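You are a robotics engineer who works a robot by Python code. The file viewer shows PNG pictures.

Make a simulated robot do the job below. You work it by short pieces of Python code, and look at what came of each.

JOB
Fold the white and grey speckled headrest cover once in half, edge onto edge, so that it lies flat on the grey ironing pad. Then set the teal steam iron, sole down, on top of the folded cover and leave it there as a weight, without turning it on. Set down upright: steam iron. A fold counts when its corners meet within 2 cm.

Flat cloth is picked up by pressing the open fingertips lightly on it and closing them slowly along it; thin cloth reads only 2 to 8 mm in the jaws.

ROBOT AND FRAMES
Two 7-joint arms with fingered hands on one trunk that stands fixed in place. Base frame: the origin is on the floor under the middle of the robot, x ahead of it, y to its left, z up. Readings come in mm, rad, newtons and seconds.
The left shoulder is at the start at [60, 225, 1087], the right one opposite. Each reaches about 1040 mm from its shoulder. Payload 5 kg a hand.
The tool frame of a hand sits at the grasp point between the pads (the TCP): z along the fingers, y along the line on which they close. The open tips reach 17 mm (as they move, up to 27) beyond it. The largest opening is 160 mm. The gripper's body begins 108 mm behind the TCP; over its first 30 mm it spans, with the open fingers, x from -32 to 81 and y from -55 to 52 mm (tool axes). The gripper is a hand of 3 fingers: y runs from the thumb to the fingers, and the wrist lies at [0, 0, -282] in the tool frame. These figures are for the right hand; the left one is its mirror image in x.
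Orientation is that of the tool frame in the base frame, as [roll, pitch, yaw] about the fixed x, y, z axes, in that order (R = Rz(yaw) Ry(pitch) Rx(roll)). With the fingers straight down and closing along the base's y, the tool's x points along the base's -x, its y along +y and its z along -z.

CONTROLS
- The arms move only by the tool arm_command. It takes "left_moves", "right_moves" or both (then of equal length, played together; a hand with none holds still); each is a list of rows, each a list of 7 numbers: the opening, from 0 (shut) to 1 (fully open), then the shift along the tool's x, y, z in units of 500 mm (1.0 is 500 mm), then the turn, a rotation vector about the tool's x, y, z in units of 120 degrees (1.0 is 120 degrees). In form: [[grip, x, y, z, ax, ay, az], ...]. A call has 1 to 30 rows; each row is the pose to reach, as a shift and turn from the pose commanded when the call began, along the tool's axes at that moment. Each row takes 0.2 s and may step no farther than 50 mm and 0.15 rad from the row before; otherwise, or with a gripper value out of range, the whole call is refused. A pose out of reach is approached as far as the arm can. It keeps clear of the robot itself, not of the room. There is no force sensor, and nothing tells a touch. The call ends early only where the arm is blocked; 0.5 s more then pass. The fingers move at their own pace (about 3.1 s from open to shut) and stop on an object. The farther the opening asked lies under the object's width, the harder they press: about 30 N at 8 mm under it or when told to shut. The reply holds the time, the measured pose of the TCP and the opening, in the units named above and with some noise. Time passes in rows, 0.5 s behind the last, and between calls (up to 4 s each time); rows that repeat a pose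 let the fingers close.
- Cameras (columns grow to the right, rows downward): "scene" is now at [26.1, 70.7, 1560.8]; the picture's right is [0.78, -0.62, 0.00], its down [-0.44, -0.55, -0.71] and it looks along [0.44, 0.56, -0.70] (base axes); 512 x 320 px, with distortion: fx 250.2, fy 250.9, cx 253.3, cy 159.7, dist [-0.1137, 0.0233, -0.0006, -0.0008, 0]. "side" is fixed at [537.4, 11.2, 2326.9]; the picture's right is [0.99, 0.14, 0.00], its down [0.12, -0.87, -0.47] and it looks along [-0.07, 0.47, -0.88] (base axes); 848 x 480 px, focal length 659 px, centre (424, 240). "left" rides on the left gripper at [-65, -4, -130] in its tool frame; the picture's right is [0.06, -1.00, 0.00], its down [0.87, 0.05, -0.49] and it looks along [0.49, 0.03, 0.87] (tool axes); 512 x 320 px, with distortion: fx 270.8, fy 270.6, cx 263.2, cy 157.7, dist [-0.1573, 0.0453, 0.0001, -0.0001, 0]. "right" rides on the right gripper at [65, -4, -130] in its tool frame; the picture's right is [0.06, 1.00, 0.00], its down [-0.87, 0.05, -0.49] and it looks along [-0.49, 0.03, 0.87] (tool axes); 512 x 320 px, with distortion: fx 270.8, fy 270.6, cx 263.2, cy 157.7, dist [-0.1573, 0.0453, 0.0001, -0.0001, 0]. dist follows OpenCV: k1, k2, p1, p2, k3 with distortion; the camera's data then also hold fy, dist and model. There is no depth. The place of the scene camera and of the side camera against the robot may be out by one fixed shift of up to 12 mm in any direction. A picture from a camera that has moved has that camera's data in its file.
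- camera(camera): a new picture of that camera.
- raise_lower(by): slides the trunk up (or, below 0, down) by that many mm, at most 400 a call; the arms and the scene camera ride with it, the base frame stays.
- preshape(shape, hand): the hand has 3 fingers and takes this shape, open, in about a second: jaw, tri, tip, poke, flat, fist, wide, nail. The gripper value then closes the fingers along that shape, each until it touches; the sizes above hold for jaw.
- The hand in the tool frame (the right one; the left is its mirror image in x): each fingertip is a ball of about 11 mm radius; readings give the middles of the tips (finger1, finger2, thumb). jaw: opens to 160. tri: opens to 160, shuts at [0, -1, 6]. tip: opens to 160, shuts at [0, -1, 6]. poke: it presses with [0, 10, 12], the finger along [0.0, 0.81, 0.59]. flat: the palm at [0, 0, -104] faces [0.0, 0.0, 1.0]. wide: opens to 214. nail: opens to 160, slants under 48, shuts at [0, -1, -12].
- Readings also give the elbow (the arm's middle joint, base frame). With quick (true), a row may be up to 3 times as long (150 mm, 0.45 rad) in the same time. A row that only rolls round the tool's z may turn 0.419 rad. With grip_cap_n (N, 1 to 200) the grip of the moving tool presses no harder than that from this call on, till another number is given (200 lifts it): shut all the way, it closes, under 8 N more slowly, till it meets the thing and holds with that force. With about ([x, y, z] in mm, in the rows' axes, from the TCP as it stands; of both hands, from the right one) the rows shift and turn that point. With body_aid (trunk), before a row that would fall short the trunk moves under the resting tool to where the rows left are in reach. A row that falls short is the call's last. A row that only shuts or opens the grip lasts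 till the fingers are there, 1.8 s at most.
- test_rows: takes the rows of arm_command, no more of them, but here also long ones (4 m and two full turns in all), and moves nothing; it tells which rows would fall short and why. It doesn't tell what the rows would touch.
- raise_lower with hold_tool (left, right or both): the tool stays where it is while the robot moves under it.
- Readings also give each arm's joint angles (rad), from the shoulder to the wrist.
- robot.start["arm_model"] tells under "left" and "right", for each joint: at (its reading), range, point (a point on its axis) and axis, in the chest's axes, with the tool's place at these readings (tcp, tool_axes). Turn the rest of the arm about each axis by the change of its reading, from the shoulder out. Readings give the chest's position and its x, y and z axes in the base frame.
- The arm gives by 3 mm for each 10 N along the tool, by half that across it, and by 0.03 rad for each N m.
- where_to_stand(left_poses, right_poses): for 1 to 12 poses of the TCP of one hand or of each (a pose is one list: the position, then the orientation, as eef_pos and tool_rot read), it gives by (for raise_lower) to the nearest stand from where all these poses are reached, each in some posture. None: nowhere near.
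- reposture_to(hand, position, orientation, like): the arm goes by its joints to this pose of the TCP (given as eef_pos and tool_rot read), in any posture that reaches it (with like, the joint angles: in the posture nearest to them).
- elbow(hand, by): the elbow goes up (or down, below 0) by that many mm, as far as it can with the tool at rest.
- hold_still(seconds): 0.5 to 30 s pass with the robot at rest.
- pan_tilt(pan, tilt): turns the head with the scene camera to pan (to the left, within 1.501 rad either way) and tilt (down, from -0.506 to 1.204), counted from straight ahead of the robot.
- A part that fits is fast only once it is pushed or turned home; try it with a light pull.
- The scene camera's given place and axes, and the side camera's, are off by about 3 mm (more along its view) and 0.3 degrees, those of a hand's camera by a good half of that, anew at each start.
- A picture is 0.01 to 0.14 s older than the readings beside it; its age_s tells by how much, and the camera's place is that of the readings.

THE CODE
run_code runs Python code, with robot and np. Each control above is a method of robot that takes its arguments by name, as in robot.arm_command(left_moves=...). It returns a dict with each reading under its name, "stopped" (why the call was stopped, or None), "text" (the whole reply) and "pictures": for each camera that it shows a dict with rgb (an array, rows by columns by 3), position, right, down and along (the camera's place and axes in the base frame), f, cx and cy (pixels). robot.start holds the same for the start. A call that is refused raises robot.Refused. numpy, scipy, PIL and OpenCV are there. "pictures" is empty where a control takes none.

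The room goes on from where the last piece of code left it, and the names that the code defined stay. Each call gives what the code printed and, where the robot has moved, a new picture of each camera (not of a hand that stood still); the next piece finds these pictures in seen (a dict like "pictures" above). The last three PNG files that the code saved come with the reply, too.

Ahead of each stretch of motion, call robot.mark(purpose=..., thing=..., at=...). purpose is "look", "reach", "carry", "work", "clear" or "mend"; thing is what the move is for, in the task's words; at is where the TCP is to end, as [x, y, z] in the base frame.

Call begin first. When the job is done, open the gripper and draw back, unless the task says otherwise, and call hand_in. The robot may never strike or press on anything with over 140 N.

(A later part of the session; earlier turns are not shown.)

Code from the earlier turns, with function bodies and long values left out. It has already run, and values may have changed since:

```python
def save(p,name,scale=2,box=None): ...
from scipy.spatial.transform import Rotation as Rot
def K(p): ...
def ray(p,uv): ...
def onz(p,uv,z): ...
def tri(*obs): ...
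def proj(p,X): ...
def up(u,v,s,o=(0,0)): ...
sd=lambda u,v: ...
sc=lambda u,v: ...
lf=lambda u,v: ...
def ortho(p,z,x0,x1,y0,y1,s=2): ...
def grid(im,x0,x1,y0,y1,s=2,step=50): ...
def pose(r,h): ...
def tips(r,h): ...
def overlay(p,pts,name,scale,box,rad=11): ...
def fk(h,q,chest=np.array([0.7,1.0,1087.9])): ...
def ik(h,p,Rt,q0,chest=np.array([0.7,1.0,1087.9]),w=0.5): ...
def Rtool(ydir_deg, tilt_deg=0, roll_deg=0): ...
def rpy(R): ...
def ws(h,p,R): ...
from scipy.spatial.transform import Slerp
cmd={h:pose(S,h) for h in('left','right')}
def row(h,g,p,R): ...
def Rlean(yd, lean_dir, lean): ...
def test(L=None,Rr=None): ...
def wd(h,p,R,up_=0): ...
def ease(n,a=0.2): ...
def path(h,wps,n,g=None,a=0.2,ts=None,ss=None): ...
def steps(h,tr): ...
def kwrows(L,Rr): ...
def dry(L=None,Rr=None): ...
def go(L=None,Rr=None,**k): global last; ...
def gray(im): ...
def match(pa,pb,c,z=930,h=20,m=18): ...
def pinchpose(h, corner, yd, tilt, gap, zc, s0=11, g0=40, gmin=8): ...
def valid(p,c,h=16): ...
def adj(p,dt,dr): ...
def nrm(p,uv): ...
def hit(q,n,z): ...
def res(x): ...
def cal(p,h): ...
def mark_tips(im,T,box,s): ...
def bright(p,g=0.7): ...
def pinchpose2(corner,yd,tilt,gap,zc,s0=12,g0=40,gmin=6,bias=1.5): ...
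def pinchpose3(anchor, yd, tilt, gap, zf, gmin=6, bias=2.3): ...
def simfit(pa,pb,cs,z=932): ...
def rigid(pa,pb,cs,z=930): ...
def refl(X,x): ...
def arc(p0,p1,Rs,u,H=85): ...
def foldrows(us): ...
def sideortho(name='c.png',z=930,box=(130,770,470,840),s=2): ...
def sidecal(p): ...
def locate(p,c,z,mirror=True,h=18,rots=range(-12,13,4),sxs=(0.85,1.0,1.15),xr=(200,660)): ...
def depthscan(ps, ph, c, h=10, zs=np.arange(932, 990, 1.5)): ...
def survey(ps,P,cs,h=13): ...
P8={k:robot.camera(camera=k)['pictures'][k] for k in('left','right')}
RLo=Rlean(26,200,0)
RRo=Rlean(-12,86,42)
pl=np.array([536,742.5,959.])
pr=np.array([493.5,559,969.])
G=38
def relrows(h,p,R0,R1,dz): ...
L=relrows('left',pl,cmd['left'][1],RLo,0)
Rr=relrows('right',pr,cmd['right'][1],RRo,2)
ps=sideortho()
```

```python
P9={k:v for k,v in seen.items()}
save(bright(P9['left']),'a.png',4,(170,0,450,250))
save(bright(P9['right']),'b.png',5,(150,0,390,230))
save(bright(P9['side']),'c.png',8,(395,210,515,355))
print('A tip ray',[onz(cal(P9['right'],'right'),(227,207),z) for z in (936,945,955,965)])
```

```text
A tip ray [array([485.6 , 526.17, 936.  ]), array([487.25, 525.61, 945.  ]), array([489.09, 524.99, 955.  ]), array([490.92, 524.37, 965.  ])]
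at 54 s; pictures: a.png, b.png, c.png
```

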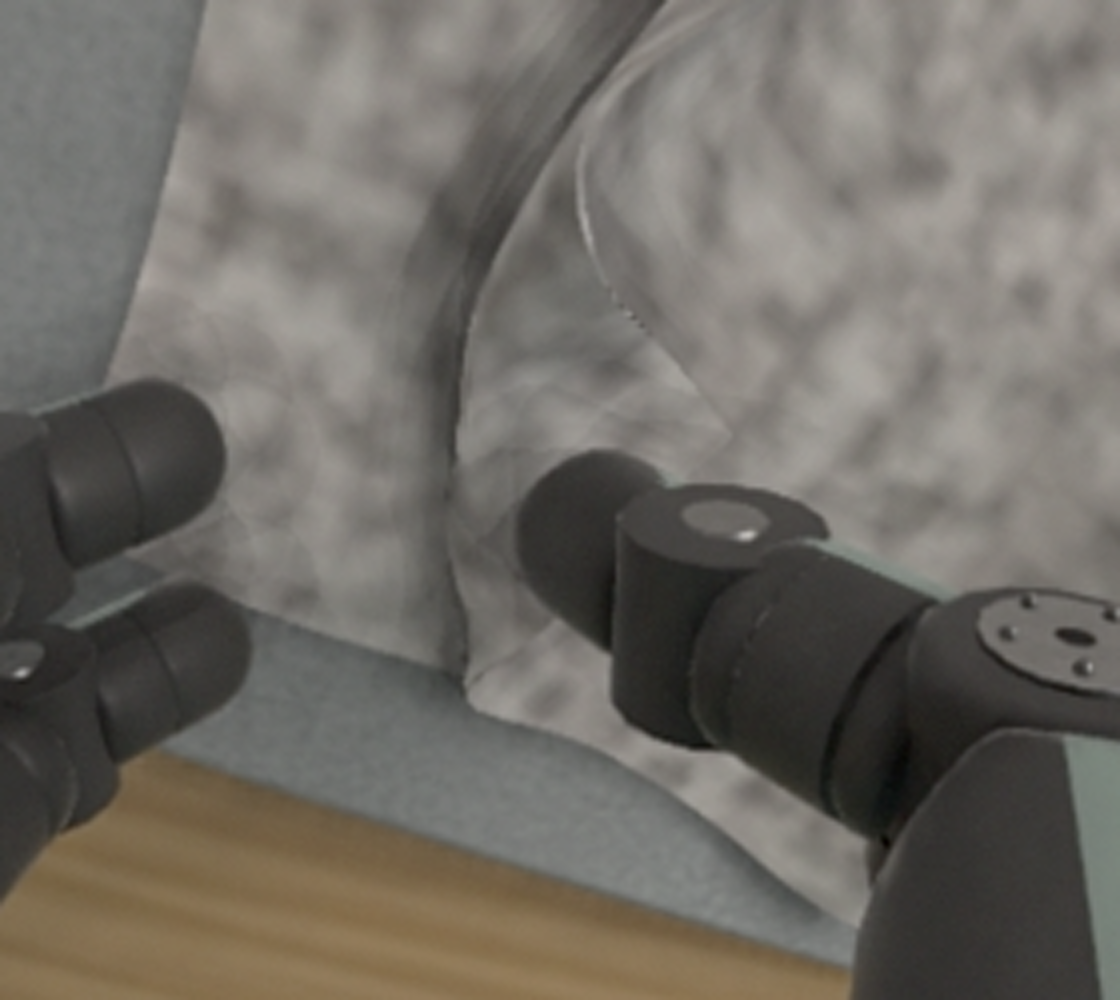

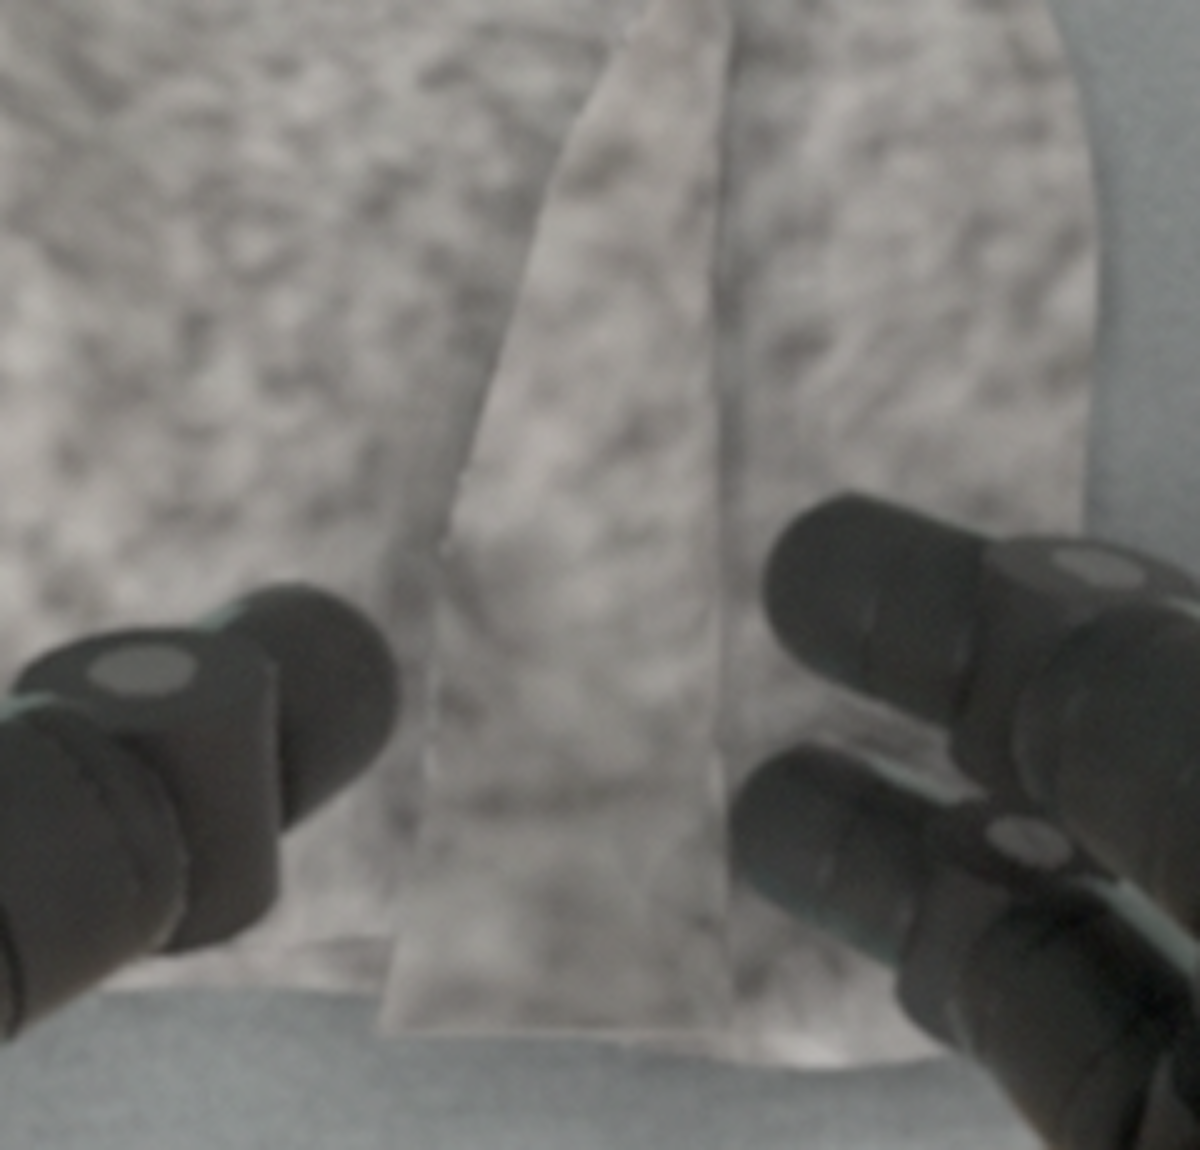

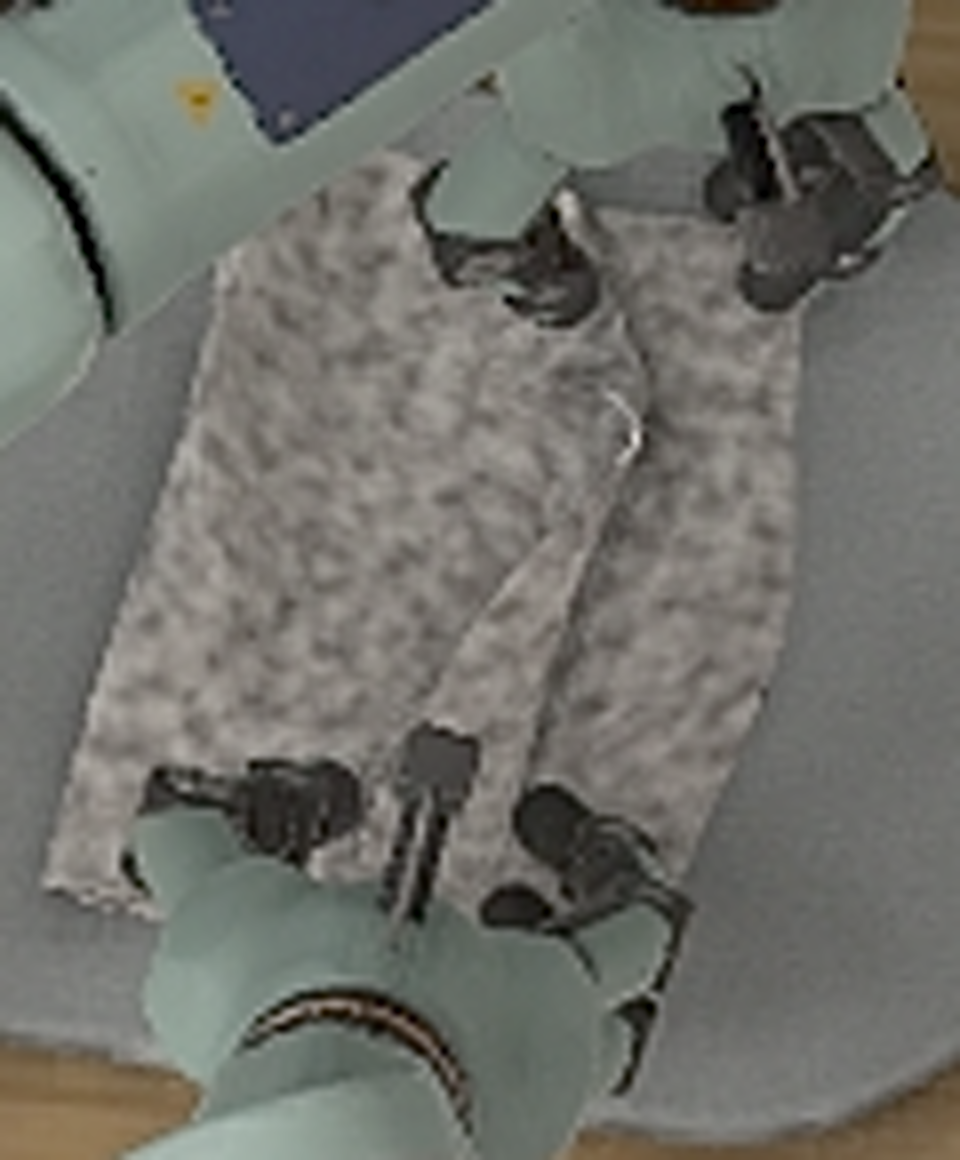

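```python
TH=np.array([0,-31,5.2])
def bythumb(t,R): return (np.array(t,float)-R@TH,R)
wl=[bythumb((556,753,954),Rlean(26,45,5)),bythumb((582,767,958),Rlean(26,45,13)),bythumb((590,771,985),Rlean(26,45,18))]
wr=[bythumb((505,559,956),Rlean(-12,64,44)),bythumb((552,553,957),Rlean(-12,62,46)),bythumb((566,548,985),Rlean(-12,62,49))]
L=path('left',wl,12,g=G/160,a=.15,ts=[0,.33,.72,1]);Rr=path('right',wr,12,g=G/160,a=.15,ts=[0,.33,.72,1])
tl=np.array([[-15,30,6],[15,30,6],[0,-31,5.2]])
for a,b in zip(L,Rr): print((tl@a[2].T+a[1])[:,2].round(),(a[2]@TH+a[1]).round(),'|',(tl@b[2].T+b[1])[:,2].round(),(b[2]@TH+b[1]).round(),round(wd('left',*a[1:])),round(wd('right',*b[1:])))
dry(L,Rr)
```

```text
[953. 954. 954.] [531. 740. 954.] | [954. 974. 969.] [487. 563. 969.] 740 741
[955. 955. 954.] [538. 744. 954.] | [955. 975. 965.] [490. 562. 965.] 742 731
[956. 957. 954.] [546. 748. 954.] | [955. 976. 961.] [495. 561. 961.] 743 721
[958. 958. 954.] [554. 752. 954.] | [956. 976. 957.] [503. 559. 957.] 744 715
[958. 960. 953.] [562. 756. 953.] | [955. 975. 954.] [513. 558. 954.] 743 714
[960. 961. 953.] [569. 760. 953.] | [954. 974. 952.] [526. 556. 952.] 740 717
[962. 964. 954.] [576. 764. 954.] | [954. 975. 952.] [539. 555. 952.] 737 722
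[967. 969. 957.] [581. 766. 957.] | [957. 978. 956.] [550. 553. 956.] 733 726
[976. 978. 963.] [585. 768. 963.] | [964. 985. 963.] [558. 552. 963.] 729 727
[987. 989. 973.] [588. 770. 973.] | [973. 995. 972.] [562. 550. 972.] 726 725
[ 997. 1000.  982.] [589. 771. 982.] | [ 983. 1005.  982.] [565. 549. 982.] 723 723
[1001. 1004.  985.] [590. 771. 985.] | [ 986. 1008.  985.] [566. 548. 985.] 722 723
L steps (np.float64(10.6), 0.037)
R steps (np.float64(12.9), 0.092)
every row is in reach
left fingertips at the last pose, as now bent (base frame): [[651.0, 783.0, 1001.0], [638.0, 809.0, 1004.0], [592.0, 771.0, 986.0]]
right fingertips at the last pose, as now bent (base frame): [[624.0, 541.0, 1007.0], [622.0, 519.0, 986.0], [566.0, 547.0, 985.0]]
at 54 s; pictures: scene, side
```

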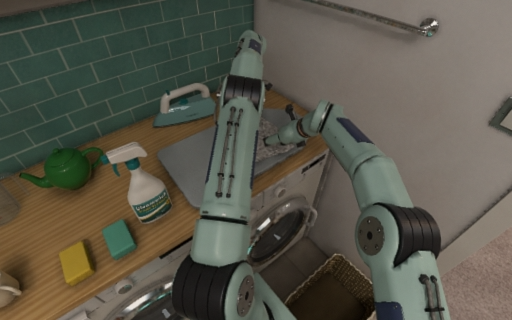

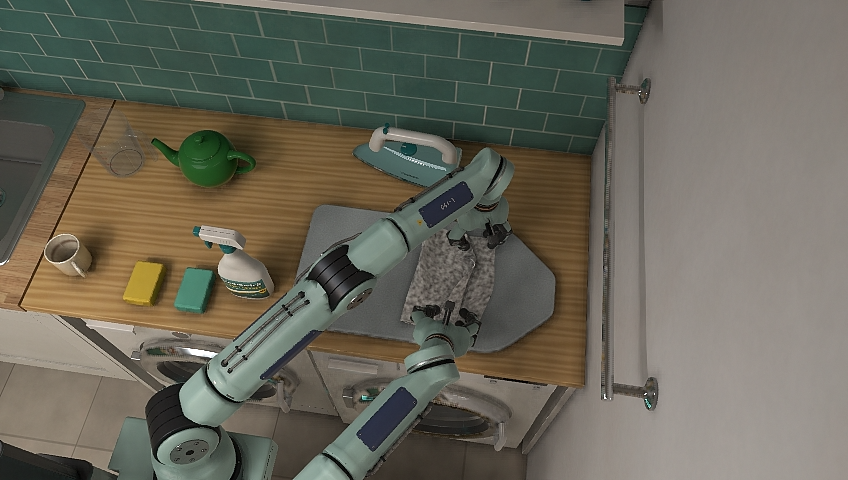

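```python
SL=L;SR=[(g,p+[0,0,1.5],R) for g,p,R in Rr]
robot.mark(purpose='work',thing='headrest cover',at=SL[-1][1].round().tolist())
r=go(SL[:5],SR[:5])
ps=sideortho()
```

```text
left pos [589.8 770.8 962.1] err [0.78 1.71 0.29] rot err deg [-0.09  0.18 -0.02] gap 36.2
   tips tool [[-15.1, 28.9, 6.7], [14.9, 28.9, 6.9], [0.4, -30.8, 5.3]] 
   tips base [[622.8, 770.3, 957.8], [609.6, 797.2, 958.7], [562.5, 758.2, 953.7]] elbow [328.6, 490.0, 1232.5] q [0.579, 0.88, -0.468, 0.564, -0.367, 1.646, -0.876]
right pos [539.8 545.4 965.8] err [-0.79 -0.69  0.83] rot err deg [0.16 0.13 0.24] gap 38.3
   tips tool [[14.8, 30.2, 7.4], [-15.0, 29.8, 6.6], [-0.1, -31.2, 5.1]] 
   tips base [[571.8, 552.6, 976.3], [568.9, 530.3, 956.7], [512.1, 557.1, 956.1]] elbow [265.1, 78.1, 1255.6] q [-1.047, 1.342, -0.147, 0.89, -0.058, 0.504, 1.005]
stopped None t 55.7 chest [0.6, 1.2, 1087.9]
at 56 s; pictures: scene, right, left, side, c.png
```

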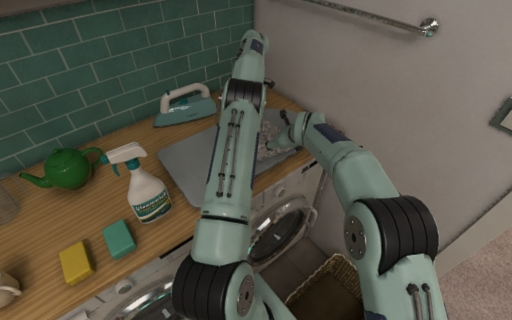

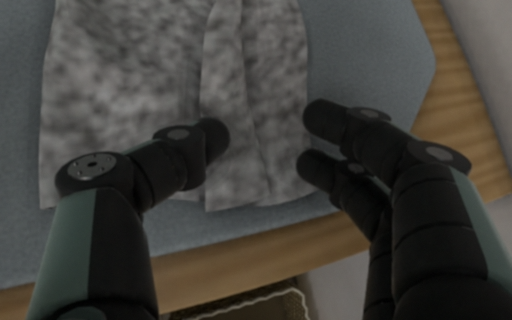

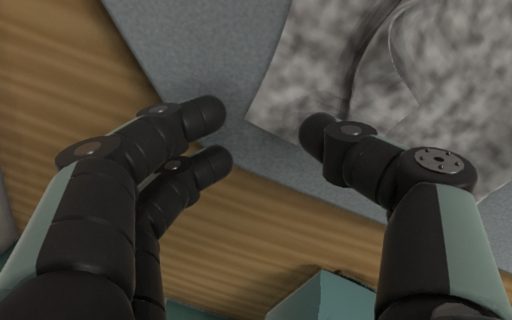

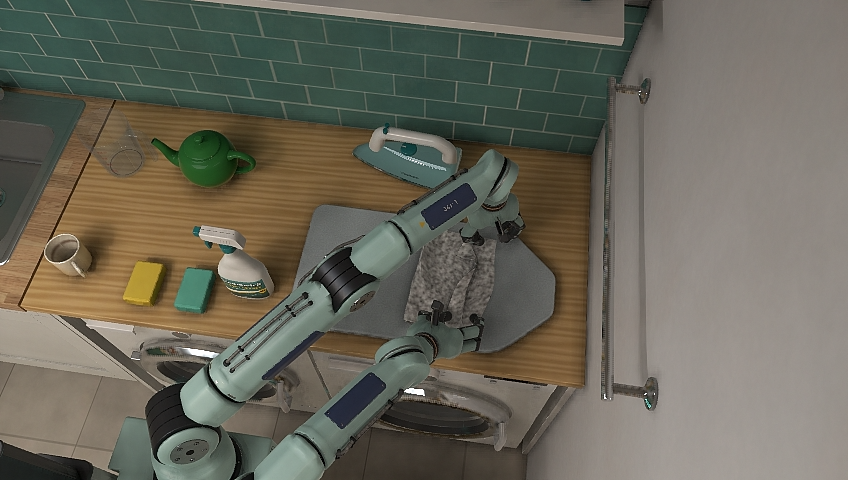

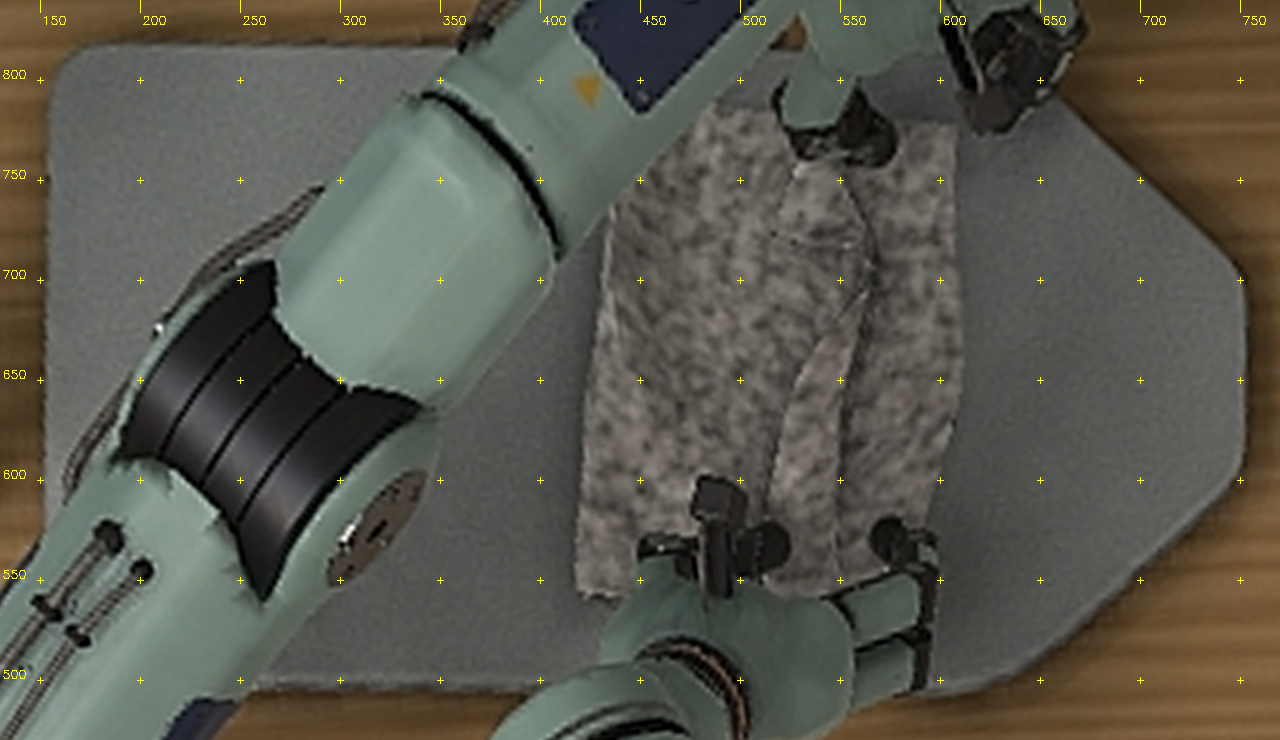

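```python
P10={k:v for k,v in seen.items()}
save(bright(P10['left']),'a.png',4,(220,0,512,250))
save(bright(P10['right']),'b.png',4,(20,0,340,240))
save(bright(P10['side']),'c.png',8,(395,210,515,355))
o=survey(ps,P10,[(440,600),(460,590),(485,615),(450,630),(480,650),(510,680),(475,700),(500,720),(530,600),(535,630),(535,740)])
```

```text
(440, 600) ncc 0.95 [440.2 598.6 953. ] flat (0.87, array([408.5, 603.5]), -8, 1.0) sum 848.7 dy -4.9
(460, 590) ncc 0.98 [459.5 593.  942.5] flat (0.94, array([388. , 597.5]), -8, 1.0) sum 847.5 dy -4.5
(485, 615) ncc 0.95 [484.3 622.1 933.5] flat (0.91, array([363. , 626.5]), -4, 1.0) sum 847.3 dy -4.4
(450, 630) ncc 0.96 [449.8 631.2 947. ] flat (0.85, array([401. , 634.5]), -8, 1.0) sum 850.8 dy -3.3
(480, 650) ncc 0.98 [479.2 658.2 932. ] flat (0.96, array([369.5, 663. ]), -4, 1.0) sum 848.7 dy -4.8
(510, 680) ncc 0.98 [509.6 687.1 935. ] flat (0.92, array([341. , 695.5]), -8, 1.0) sum 850.6 dy -8.4
(475, 700) ncc 0.92 [474.2 708.1 933.5] flat (0.95, array([380., 715.]), -4, 1.0) sum 854.2 dy -6.9
(500, 720) ncc 0.95 [499.5 728.3 933.5] flat (0.95, array([356.5, 737.5]), -8, 1.0) sum 856.0 dy -9.2
(530, 600) ncc 0.97 [529.9 601.8 945.5] flat (0.64, array([259.5, 705.5]), -4, 1.15) sum 789.4 dy -103.7
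(535, 630) ncc 0.96 [535.  627.1 956. ] flat (0.65, array([318.5, 563.5]), 12, 1.15) sum 853.5 dy 63.6
(535, 740) ncc 0.41 [535.  735.1 959. ] flat (0.62, array([414.5, 569. ]), -8, 1.15) sum 949.5 dy 166.1
at 56 s; pictures: a.png, b.png, c.png
```

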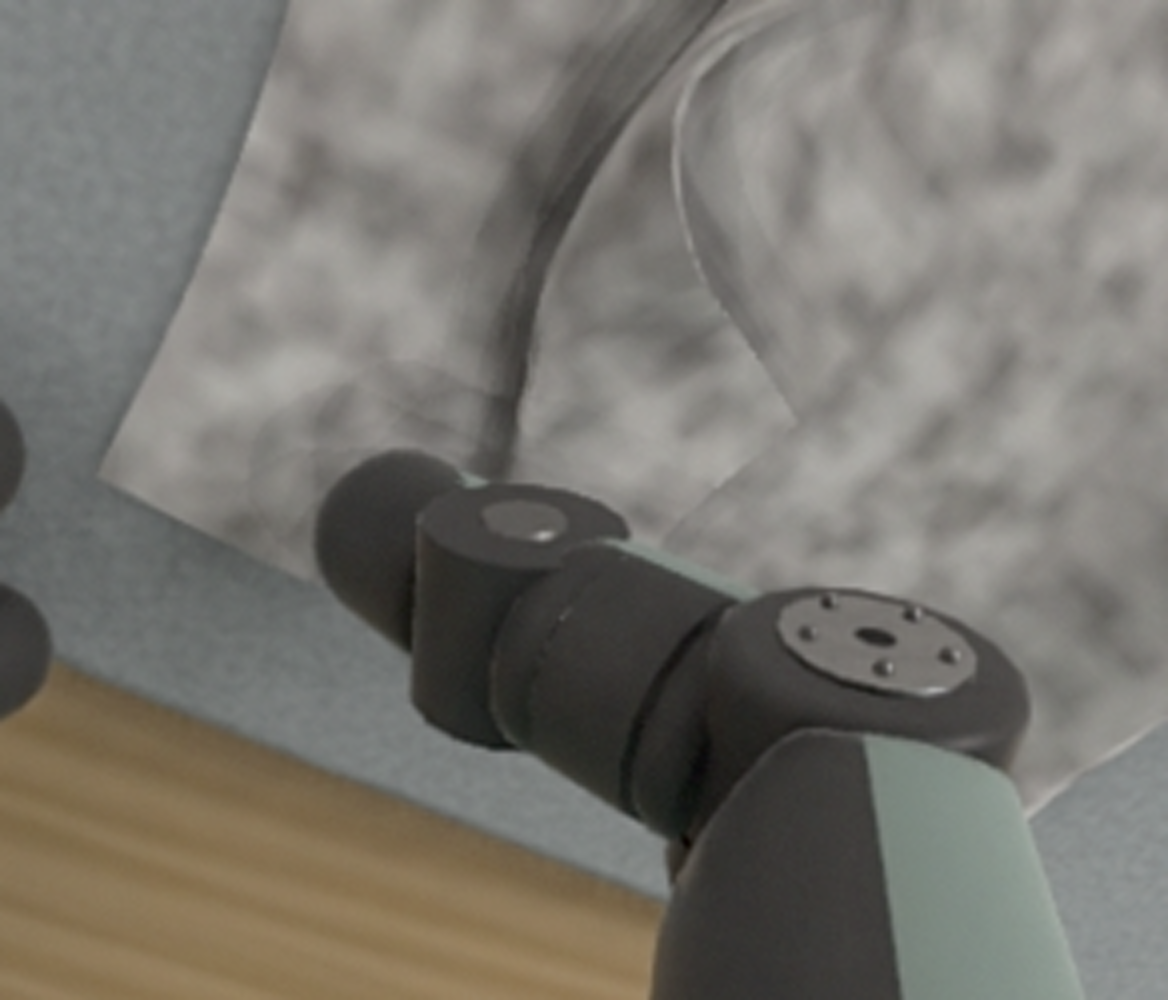

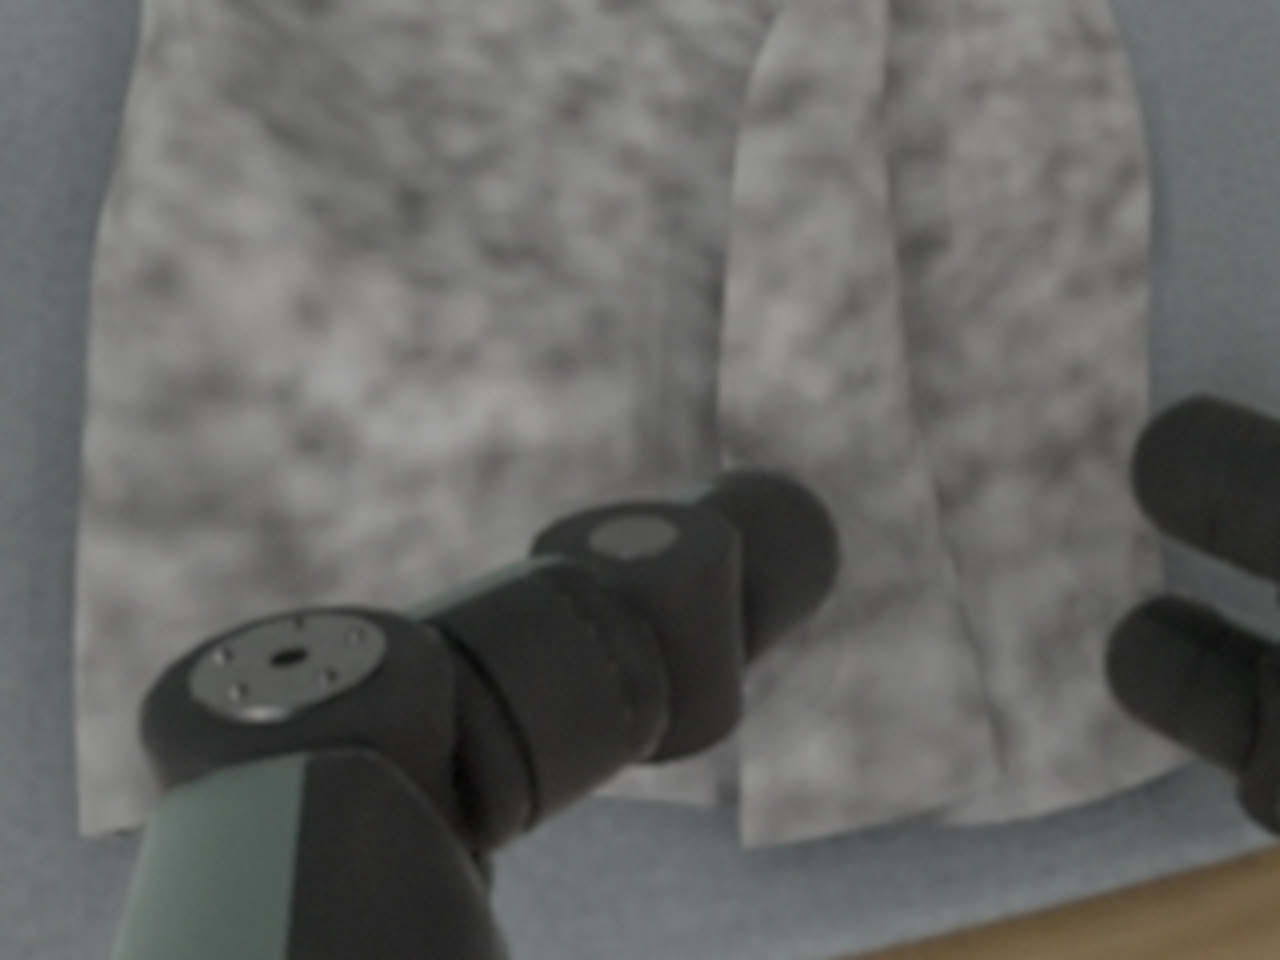

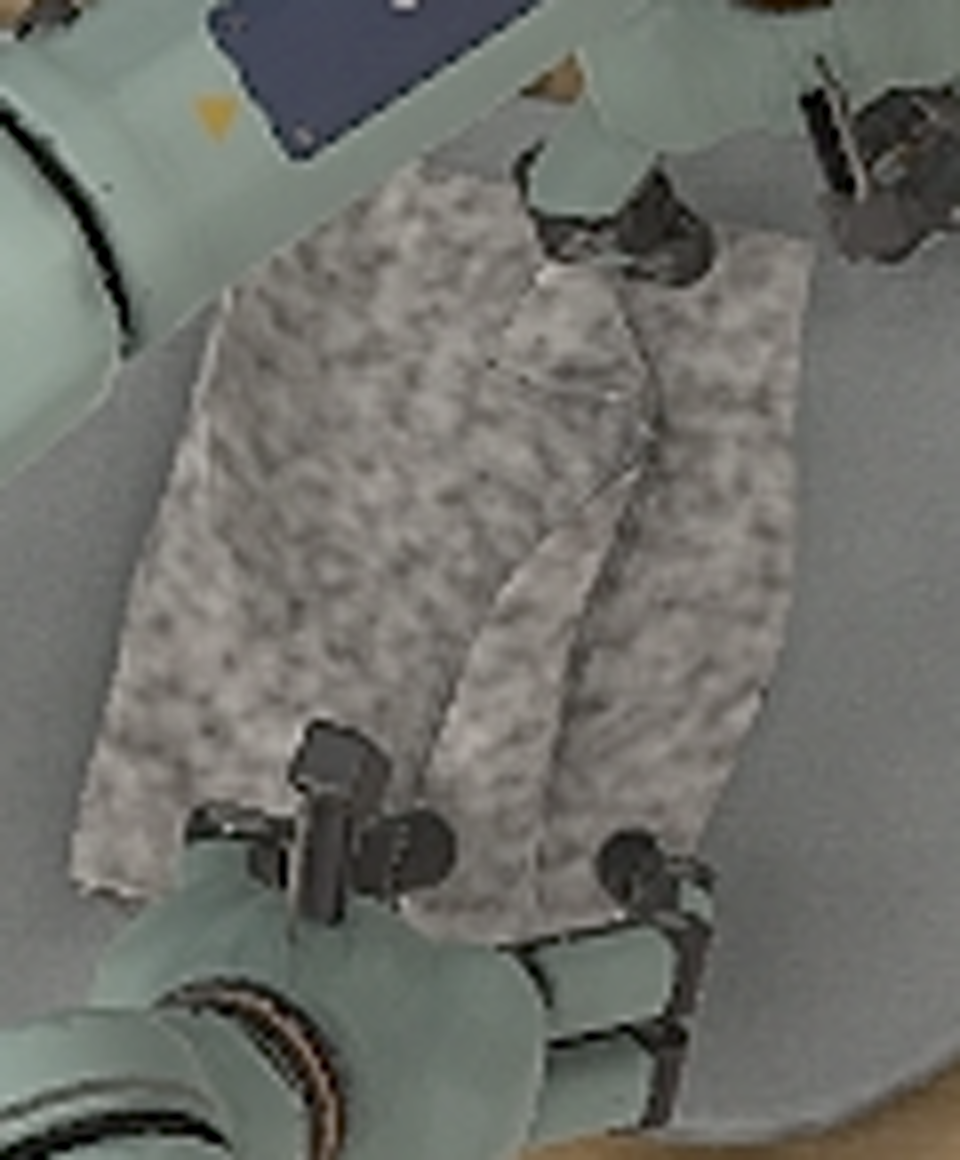

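```python
Ra=Rtool(80,0,-0.9)
pa=np.array([488,668,950.])
L=path('left',[((560,745,992),Rlean(38,45,6)),((497,676,985),Rtool(74)),(pa,Ra)],14,g=G/160,a=.2)
print([t[1].round().tolist() for t in L]);dry(L,None)
robot.mark(purpose='mend',thing='headrest cover',at=pa.tolist())
r=go(L,None)
ps=sideortho()
```

```text
[[587.0, 767.0, 964.0], [580.0, 762.0, 971.0], [570.0, 753.0, 982.0], [558.0, 743.0, 994.0], [548.0, 733.0, 1005.0], [538.0, 723.0, 1014.0], [530.0, 713.0, 1019.0], [521.0, 703.0, 1021.0], [514.0, 694.0, 1018.0], [506.0, 686.0, 1008.0], [499.0, 678.0, 992.0], [493.0, 672.0, 970.0], [489.0, 669.0, 955.0], [488.0, 668.0, 950.0]]
L steps (np.float64(23.2), 0.088)
every row is in reach
left fingertips at the last pose, as now bent (base frame): [[510.0, 694.0, 945.0], [480.0, 700.0, 945.0], [485.0, 638.0, 946.0]]
left pos [489.  667.6 952. ] err [ 1.  -0.4  2. ] rot err deg [-0.06  0.01 -0.12] gap 36.5
   tips tool [[-15.1, 28.9, 6.7], [14.9, 28.9, 6.9], [0.4, -30.8, 5.3]] 
   tips base [[509.0, 693.5, 945.7], [479.4, 698.8, 945.5], [483.2, 637.4, 946.3]] elbow [279.8, 412.8, 1374.6] q [0.232, 0.538, -0.735, 1.393, -0.209, 1.234, 0.162]
stopped None t 59.3 chest [0.6, -0.6, 1089.0]
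at 59 s; pictures: scene, left, side, c.png
```

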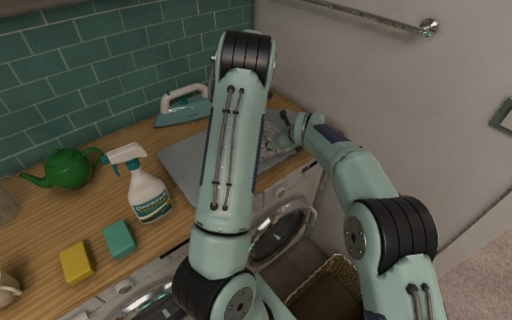

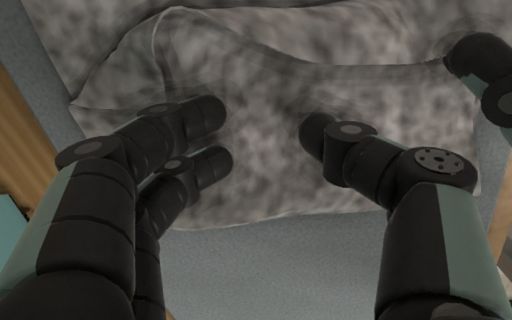

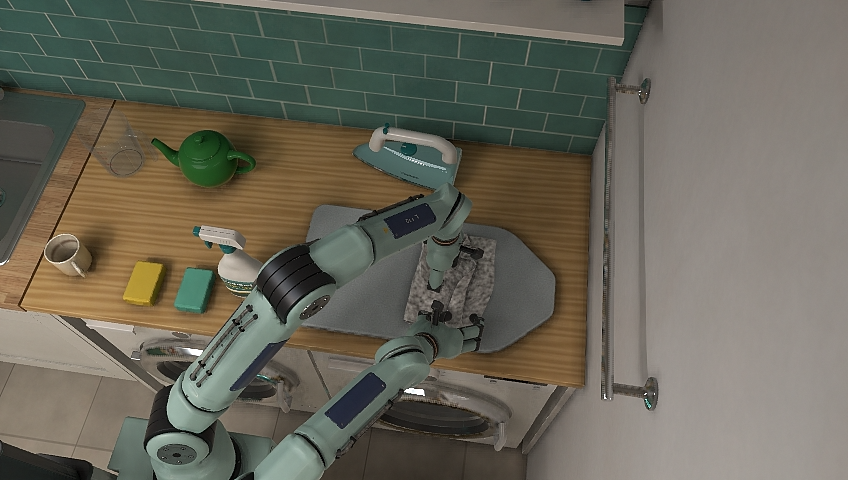

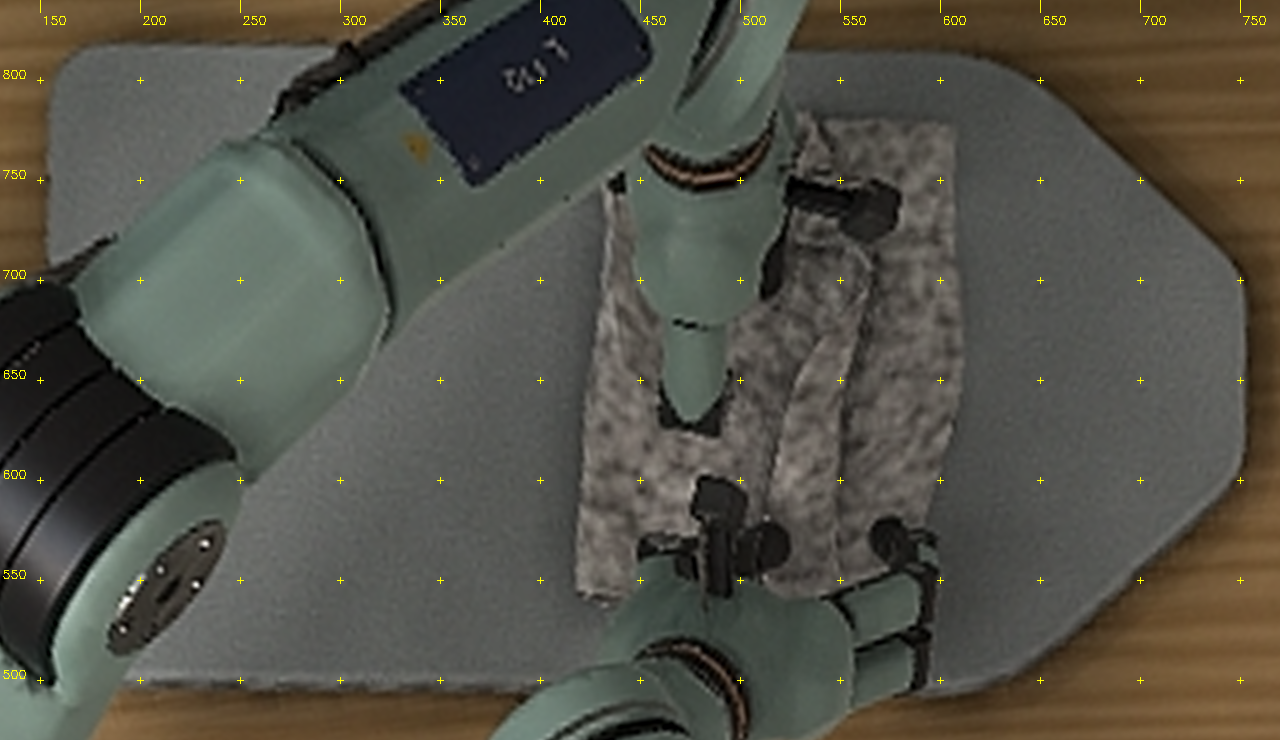

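```python
Rs_=Rlean(-12,62,46)
wr=[bythumb((552,553,954),Rs_)]
Rr=path('right',wr,7,g=G/160,a=.2)
L=[(G/160,pa+[0,0,-1.0],Ra)]*7
robot.mark(purpose='work',thing='headrest cover',at=Rr[-1][1].round().tolist())
r=go(L,Rr)
ps=sideortho()
```

```text
left pos [489.3 668.6 950.6] err [1.3 0.6 1.6] rot err deg [-0.12  0.02 -0.12] gap 37.0
   tips tool [[-15.1, 28.9, 6.7], [14.9, 28.9, 6.9], [0.4, -30.8, 5.3]] 
   tips base [[509.3, 694.5, 944.3], [479.7, 699.8, 944.1], [483.5, 638.4, 944.9]] elbow [279.8, 412.8, 1374.6] q [0.234, 0.539, -0.735, 1.393, -0.208, 1.234, 0.161]
right pos [579.2 539.8 963.3] err [-0.14 -1.15 -0.46] rot err deg [-0.15 -0.05  0.31] gap 38.3
   tips tool [[14.8, 30.2, 7.4], [-15.0, 29.8, 6.6], [-0.1, -31.2, 5.1]] 
   tips base [[611.0, 546.8, 974.4], [608.4, 524.9, 954.3], [551.6, 551.6, 953.4]] elbow [289.6, 76.3, 1235.6] q [-0.977, 1.391, -0.117, 0.789, -0.063, 0.529, 0.935]
stopped None t 60.9 chest [0.7, -0.5, 1089.0]
at 61 s; pictures: scene, right, side, c.png
```

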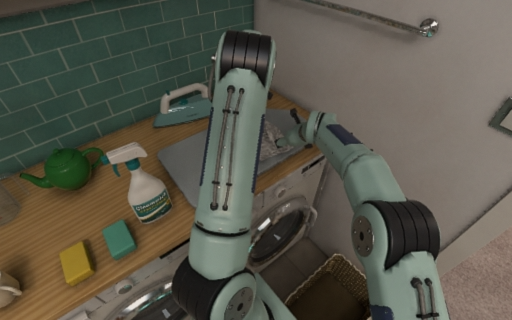

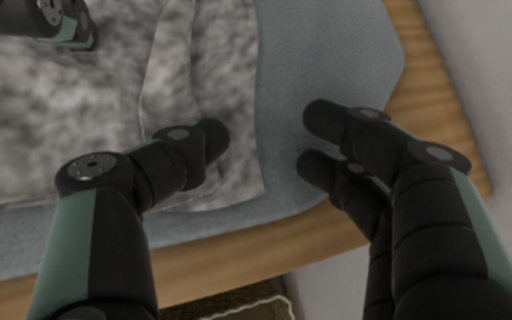

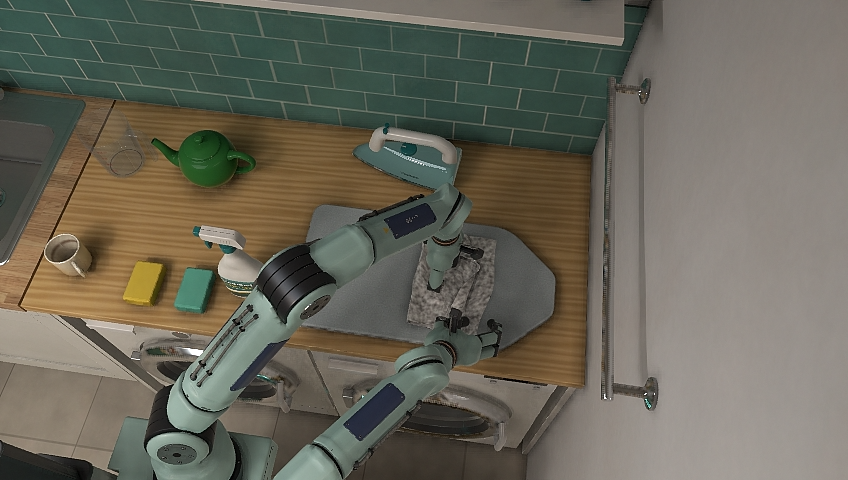

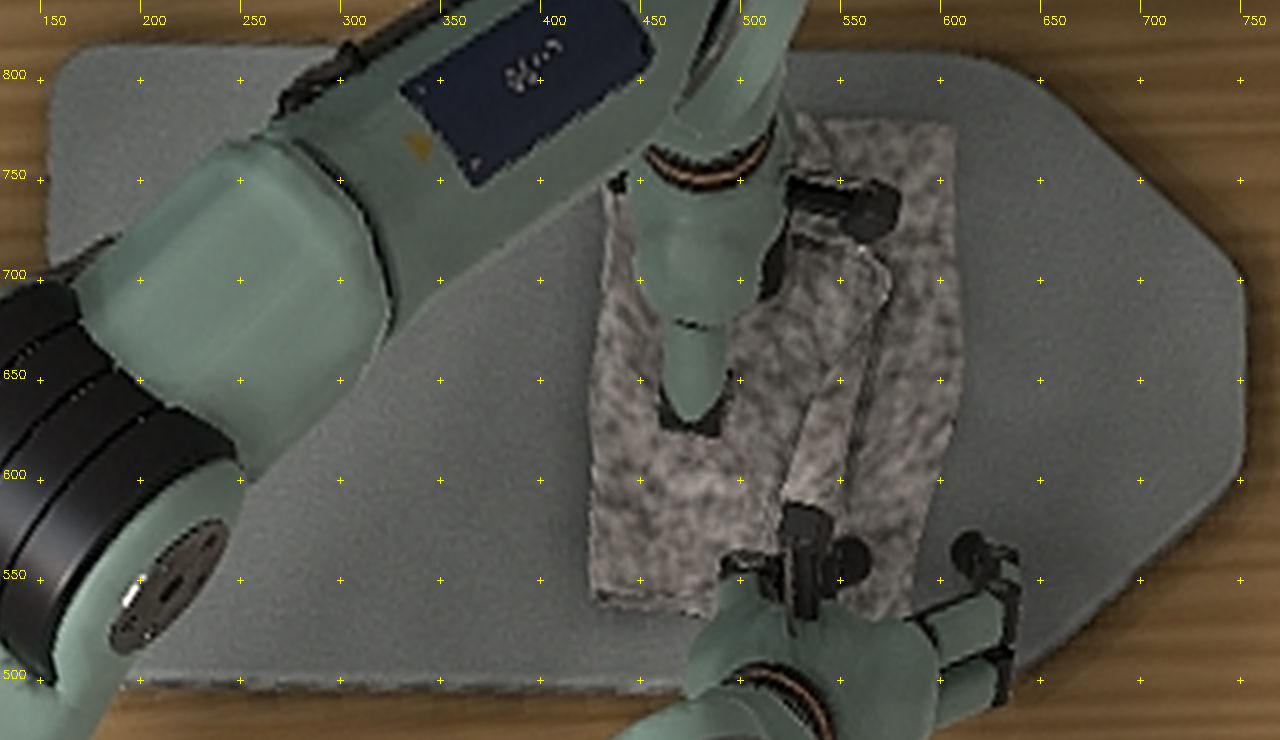

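```python
P11={k:robot.camera(camera=k)['pictures'][k] for k in('left','right','side','scene')}
save(bright(P11['left']),'a.png',3,(0,0,512,260))
save(bright(P11['right']),'b.png',4,(0,0,320,240))
save(bright(P11['side']),'c.png',8,(395,210,515,355))
o=survey(ps,P11,[(445,570),(460,570),(485,585),(445,600),(470,600),(500,610),(510,650),(525,690)])
```

```text
(445, 570) ncc 0.55 [444.  575.3 936.5] flat (0.86, array([407.5, 571.5]), -8, 1.0) sum 851.5 dy 3.8
(460, 570) ncc 0.95 [460.  569.8 950. ] flat (0.88, array([392.5, 575.5]), -4, 1.15) sum 852.5 dy -5.7
(485, 585) ncc 0.98 [484.7 587.3 944. ] flat (0.96, array([367., 592.]), 0, 1.0) sum 851.7 dy -4.7
(445, 600) ncc 0.58 [446.6 590.2 972.5] flat (0.86, array([408., 603.]), -8, 1.0) sum 854.6 dy -12.8
(470, 600) ncc 0.93 [469.5 603.7 941. ] flat (0.89, array([382.5, 606. ]), 0, 1.0) sum 852.0 dy -2.3
(500, 610) ncc 0.78 [499.5 617.  933.5] flat (0.7, array([348. , 621.5]), 4, 0.85) sum 847.5 dy -4.5
(510, 650) ncc 0.91 [509.7 656.1 936.5] flat (0.92, array([338.5, 664.5]), -4, 1.15) sum 848.2 dy -8.4
(525, 690) ncc 0.86 [525.  689.8 950. ] flat (0.7, array([243., 656.]), -12, 0.85) sum 768.0 dy 33.8
at 61 s; pictures: a.png, b.png, c.png
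```

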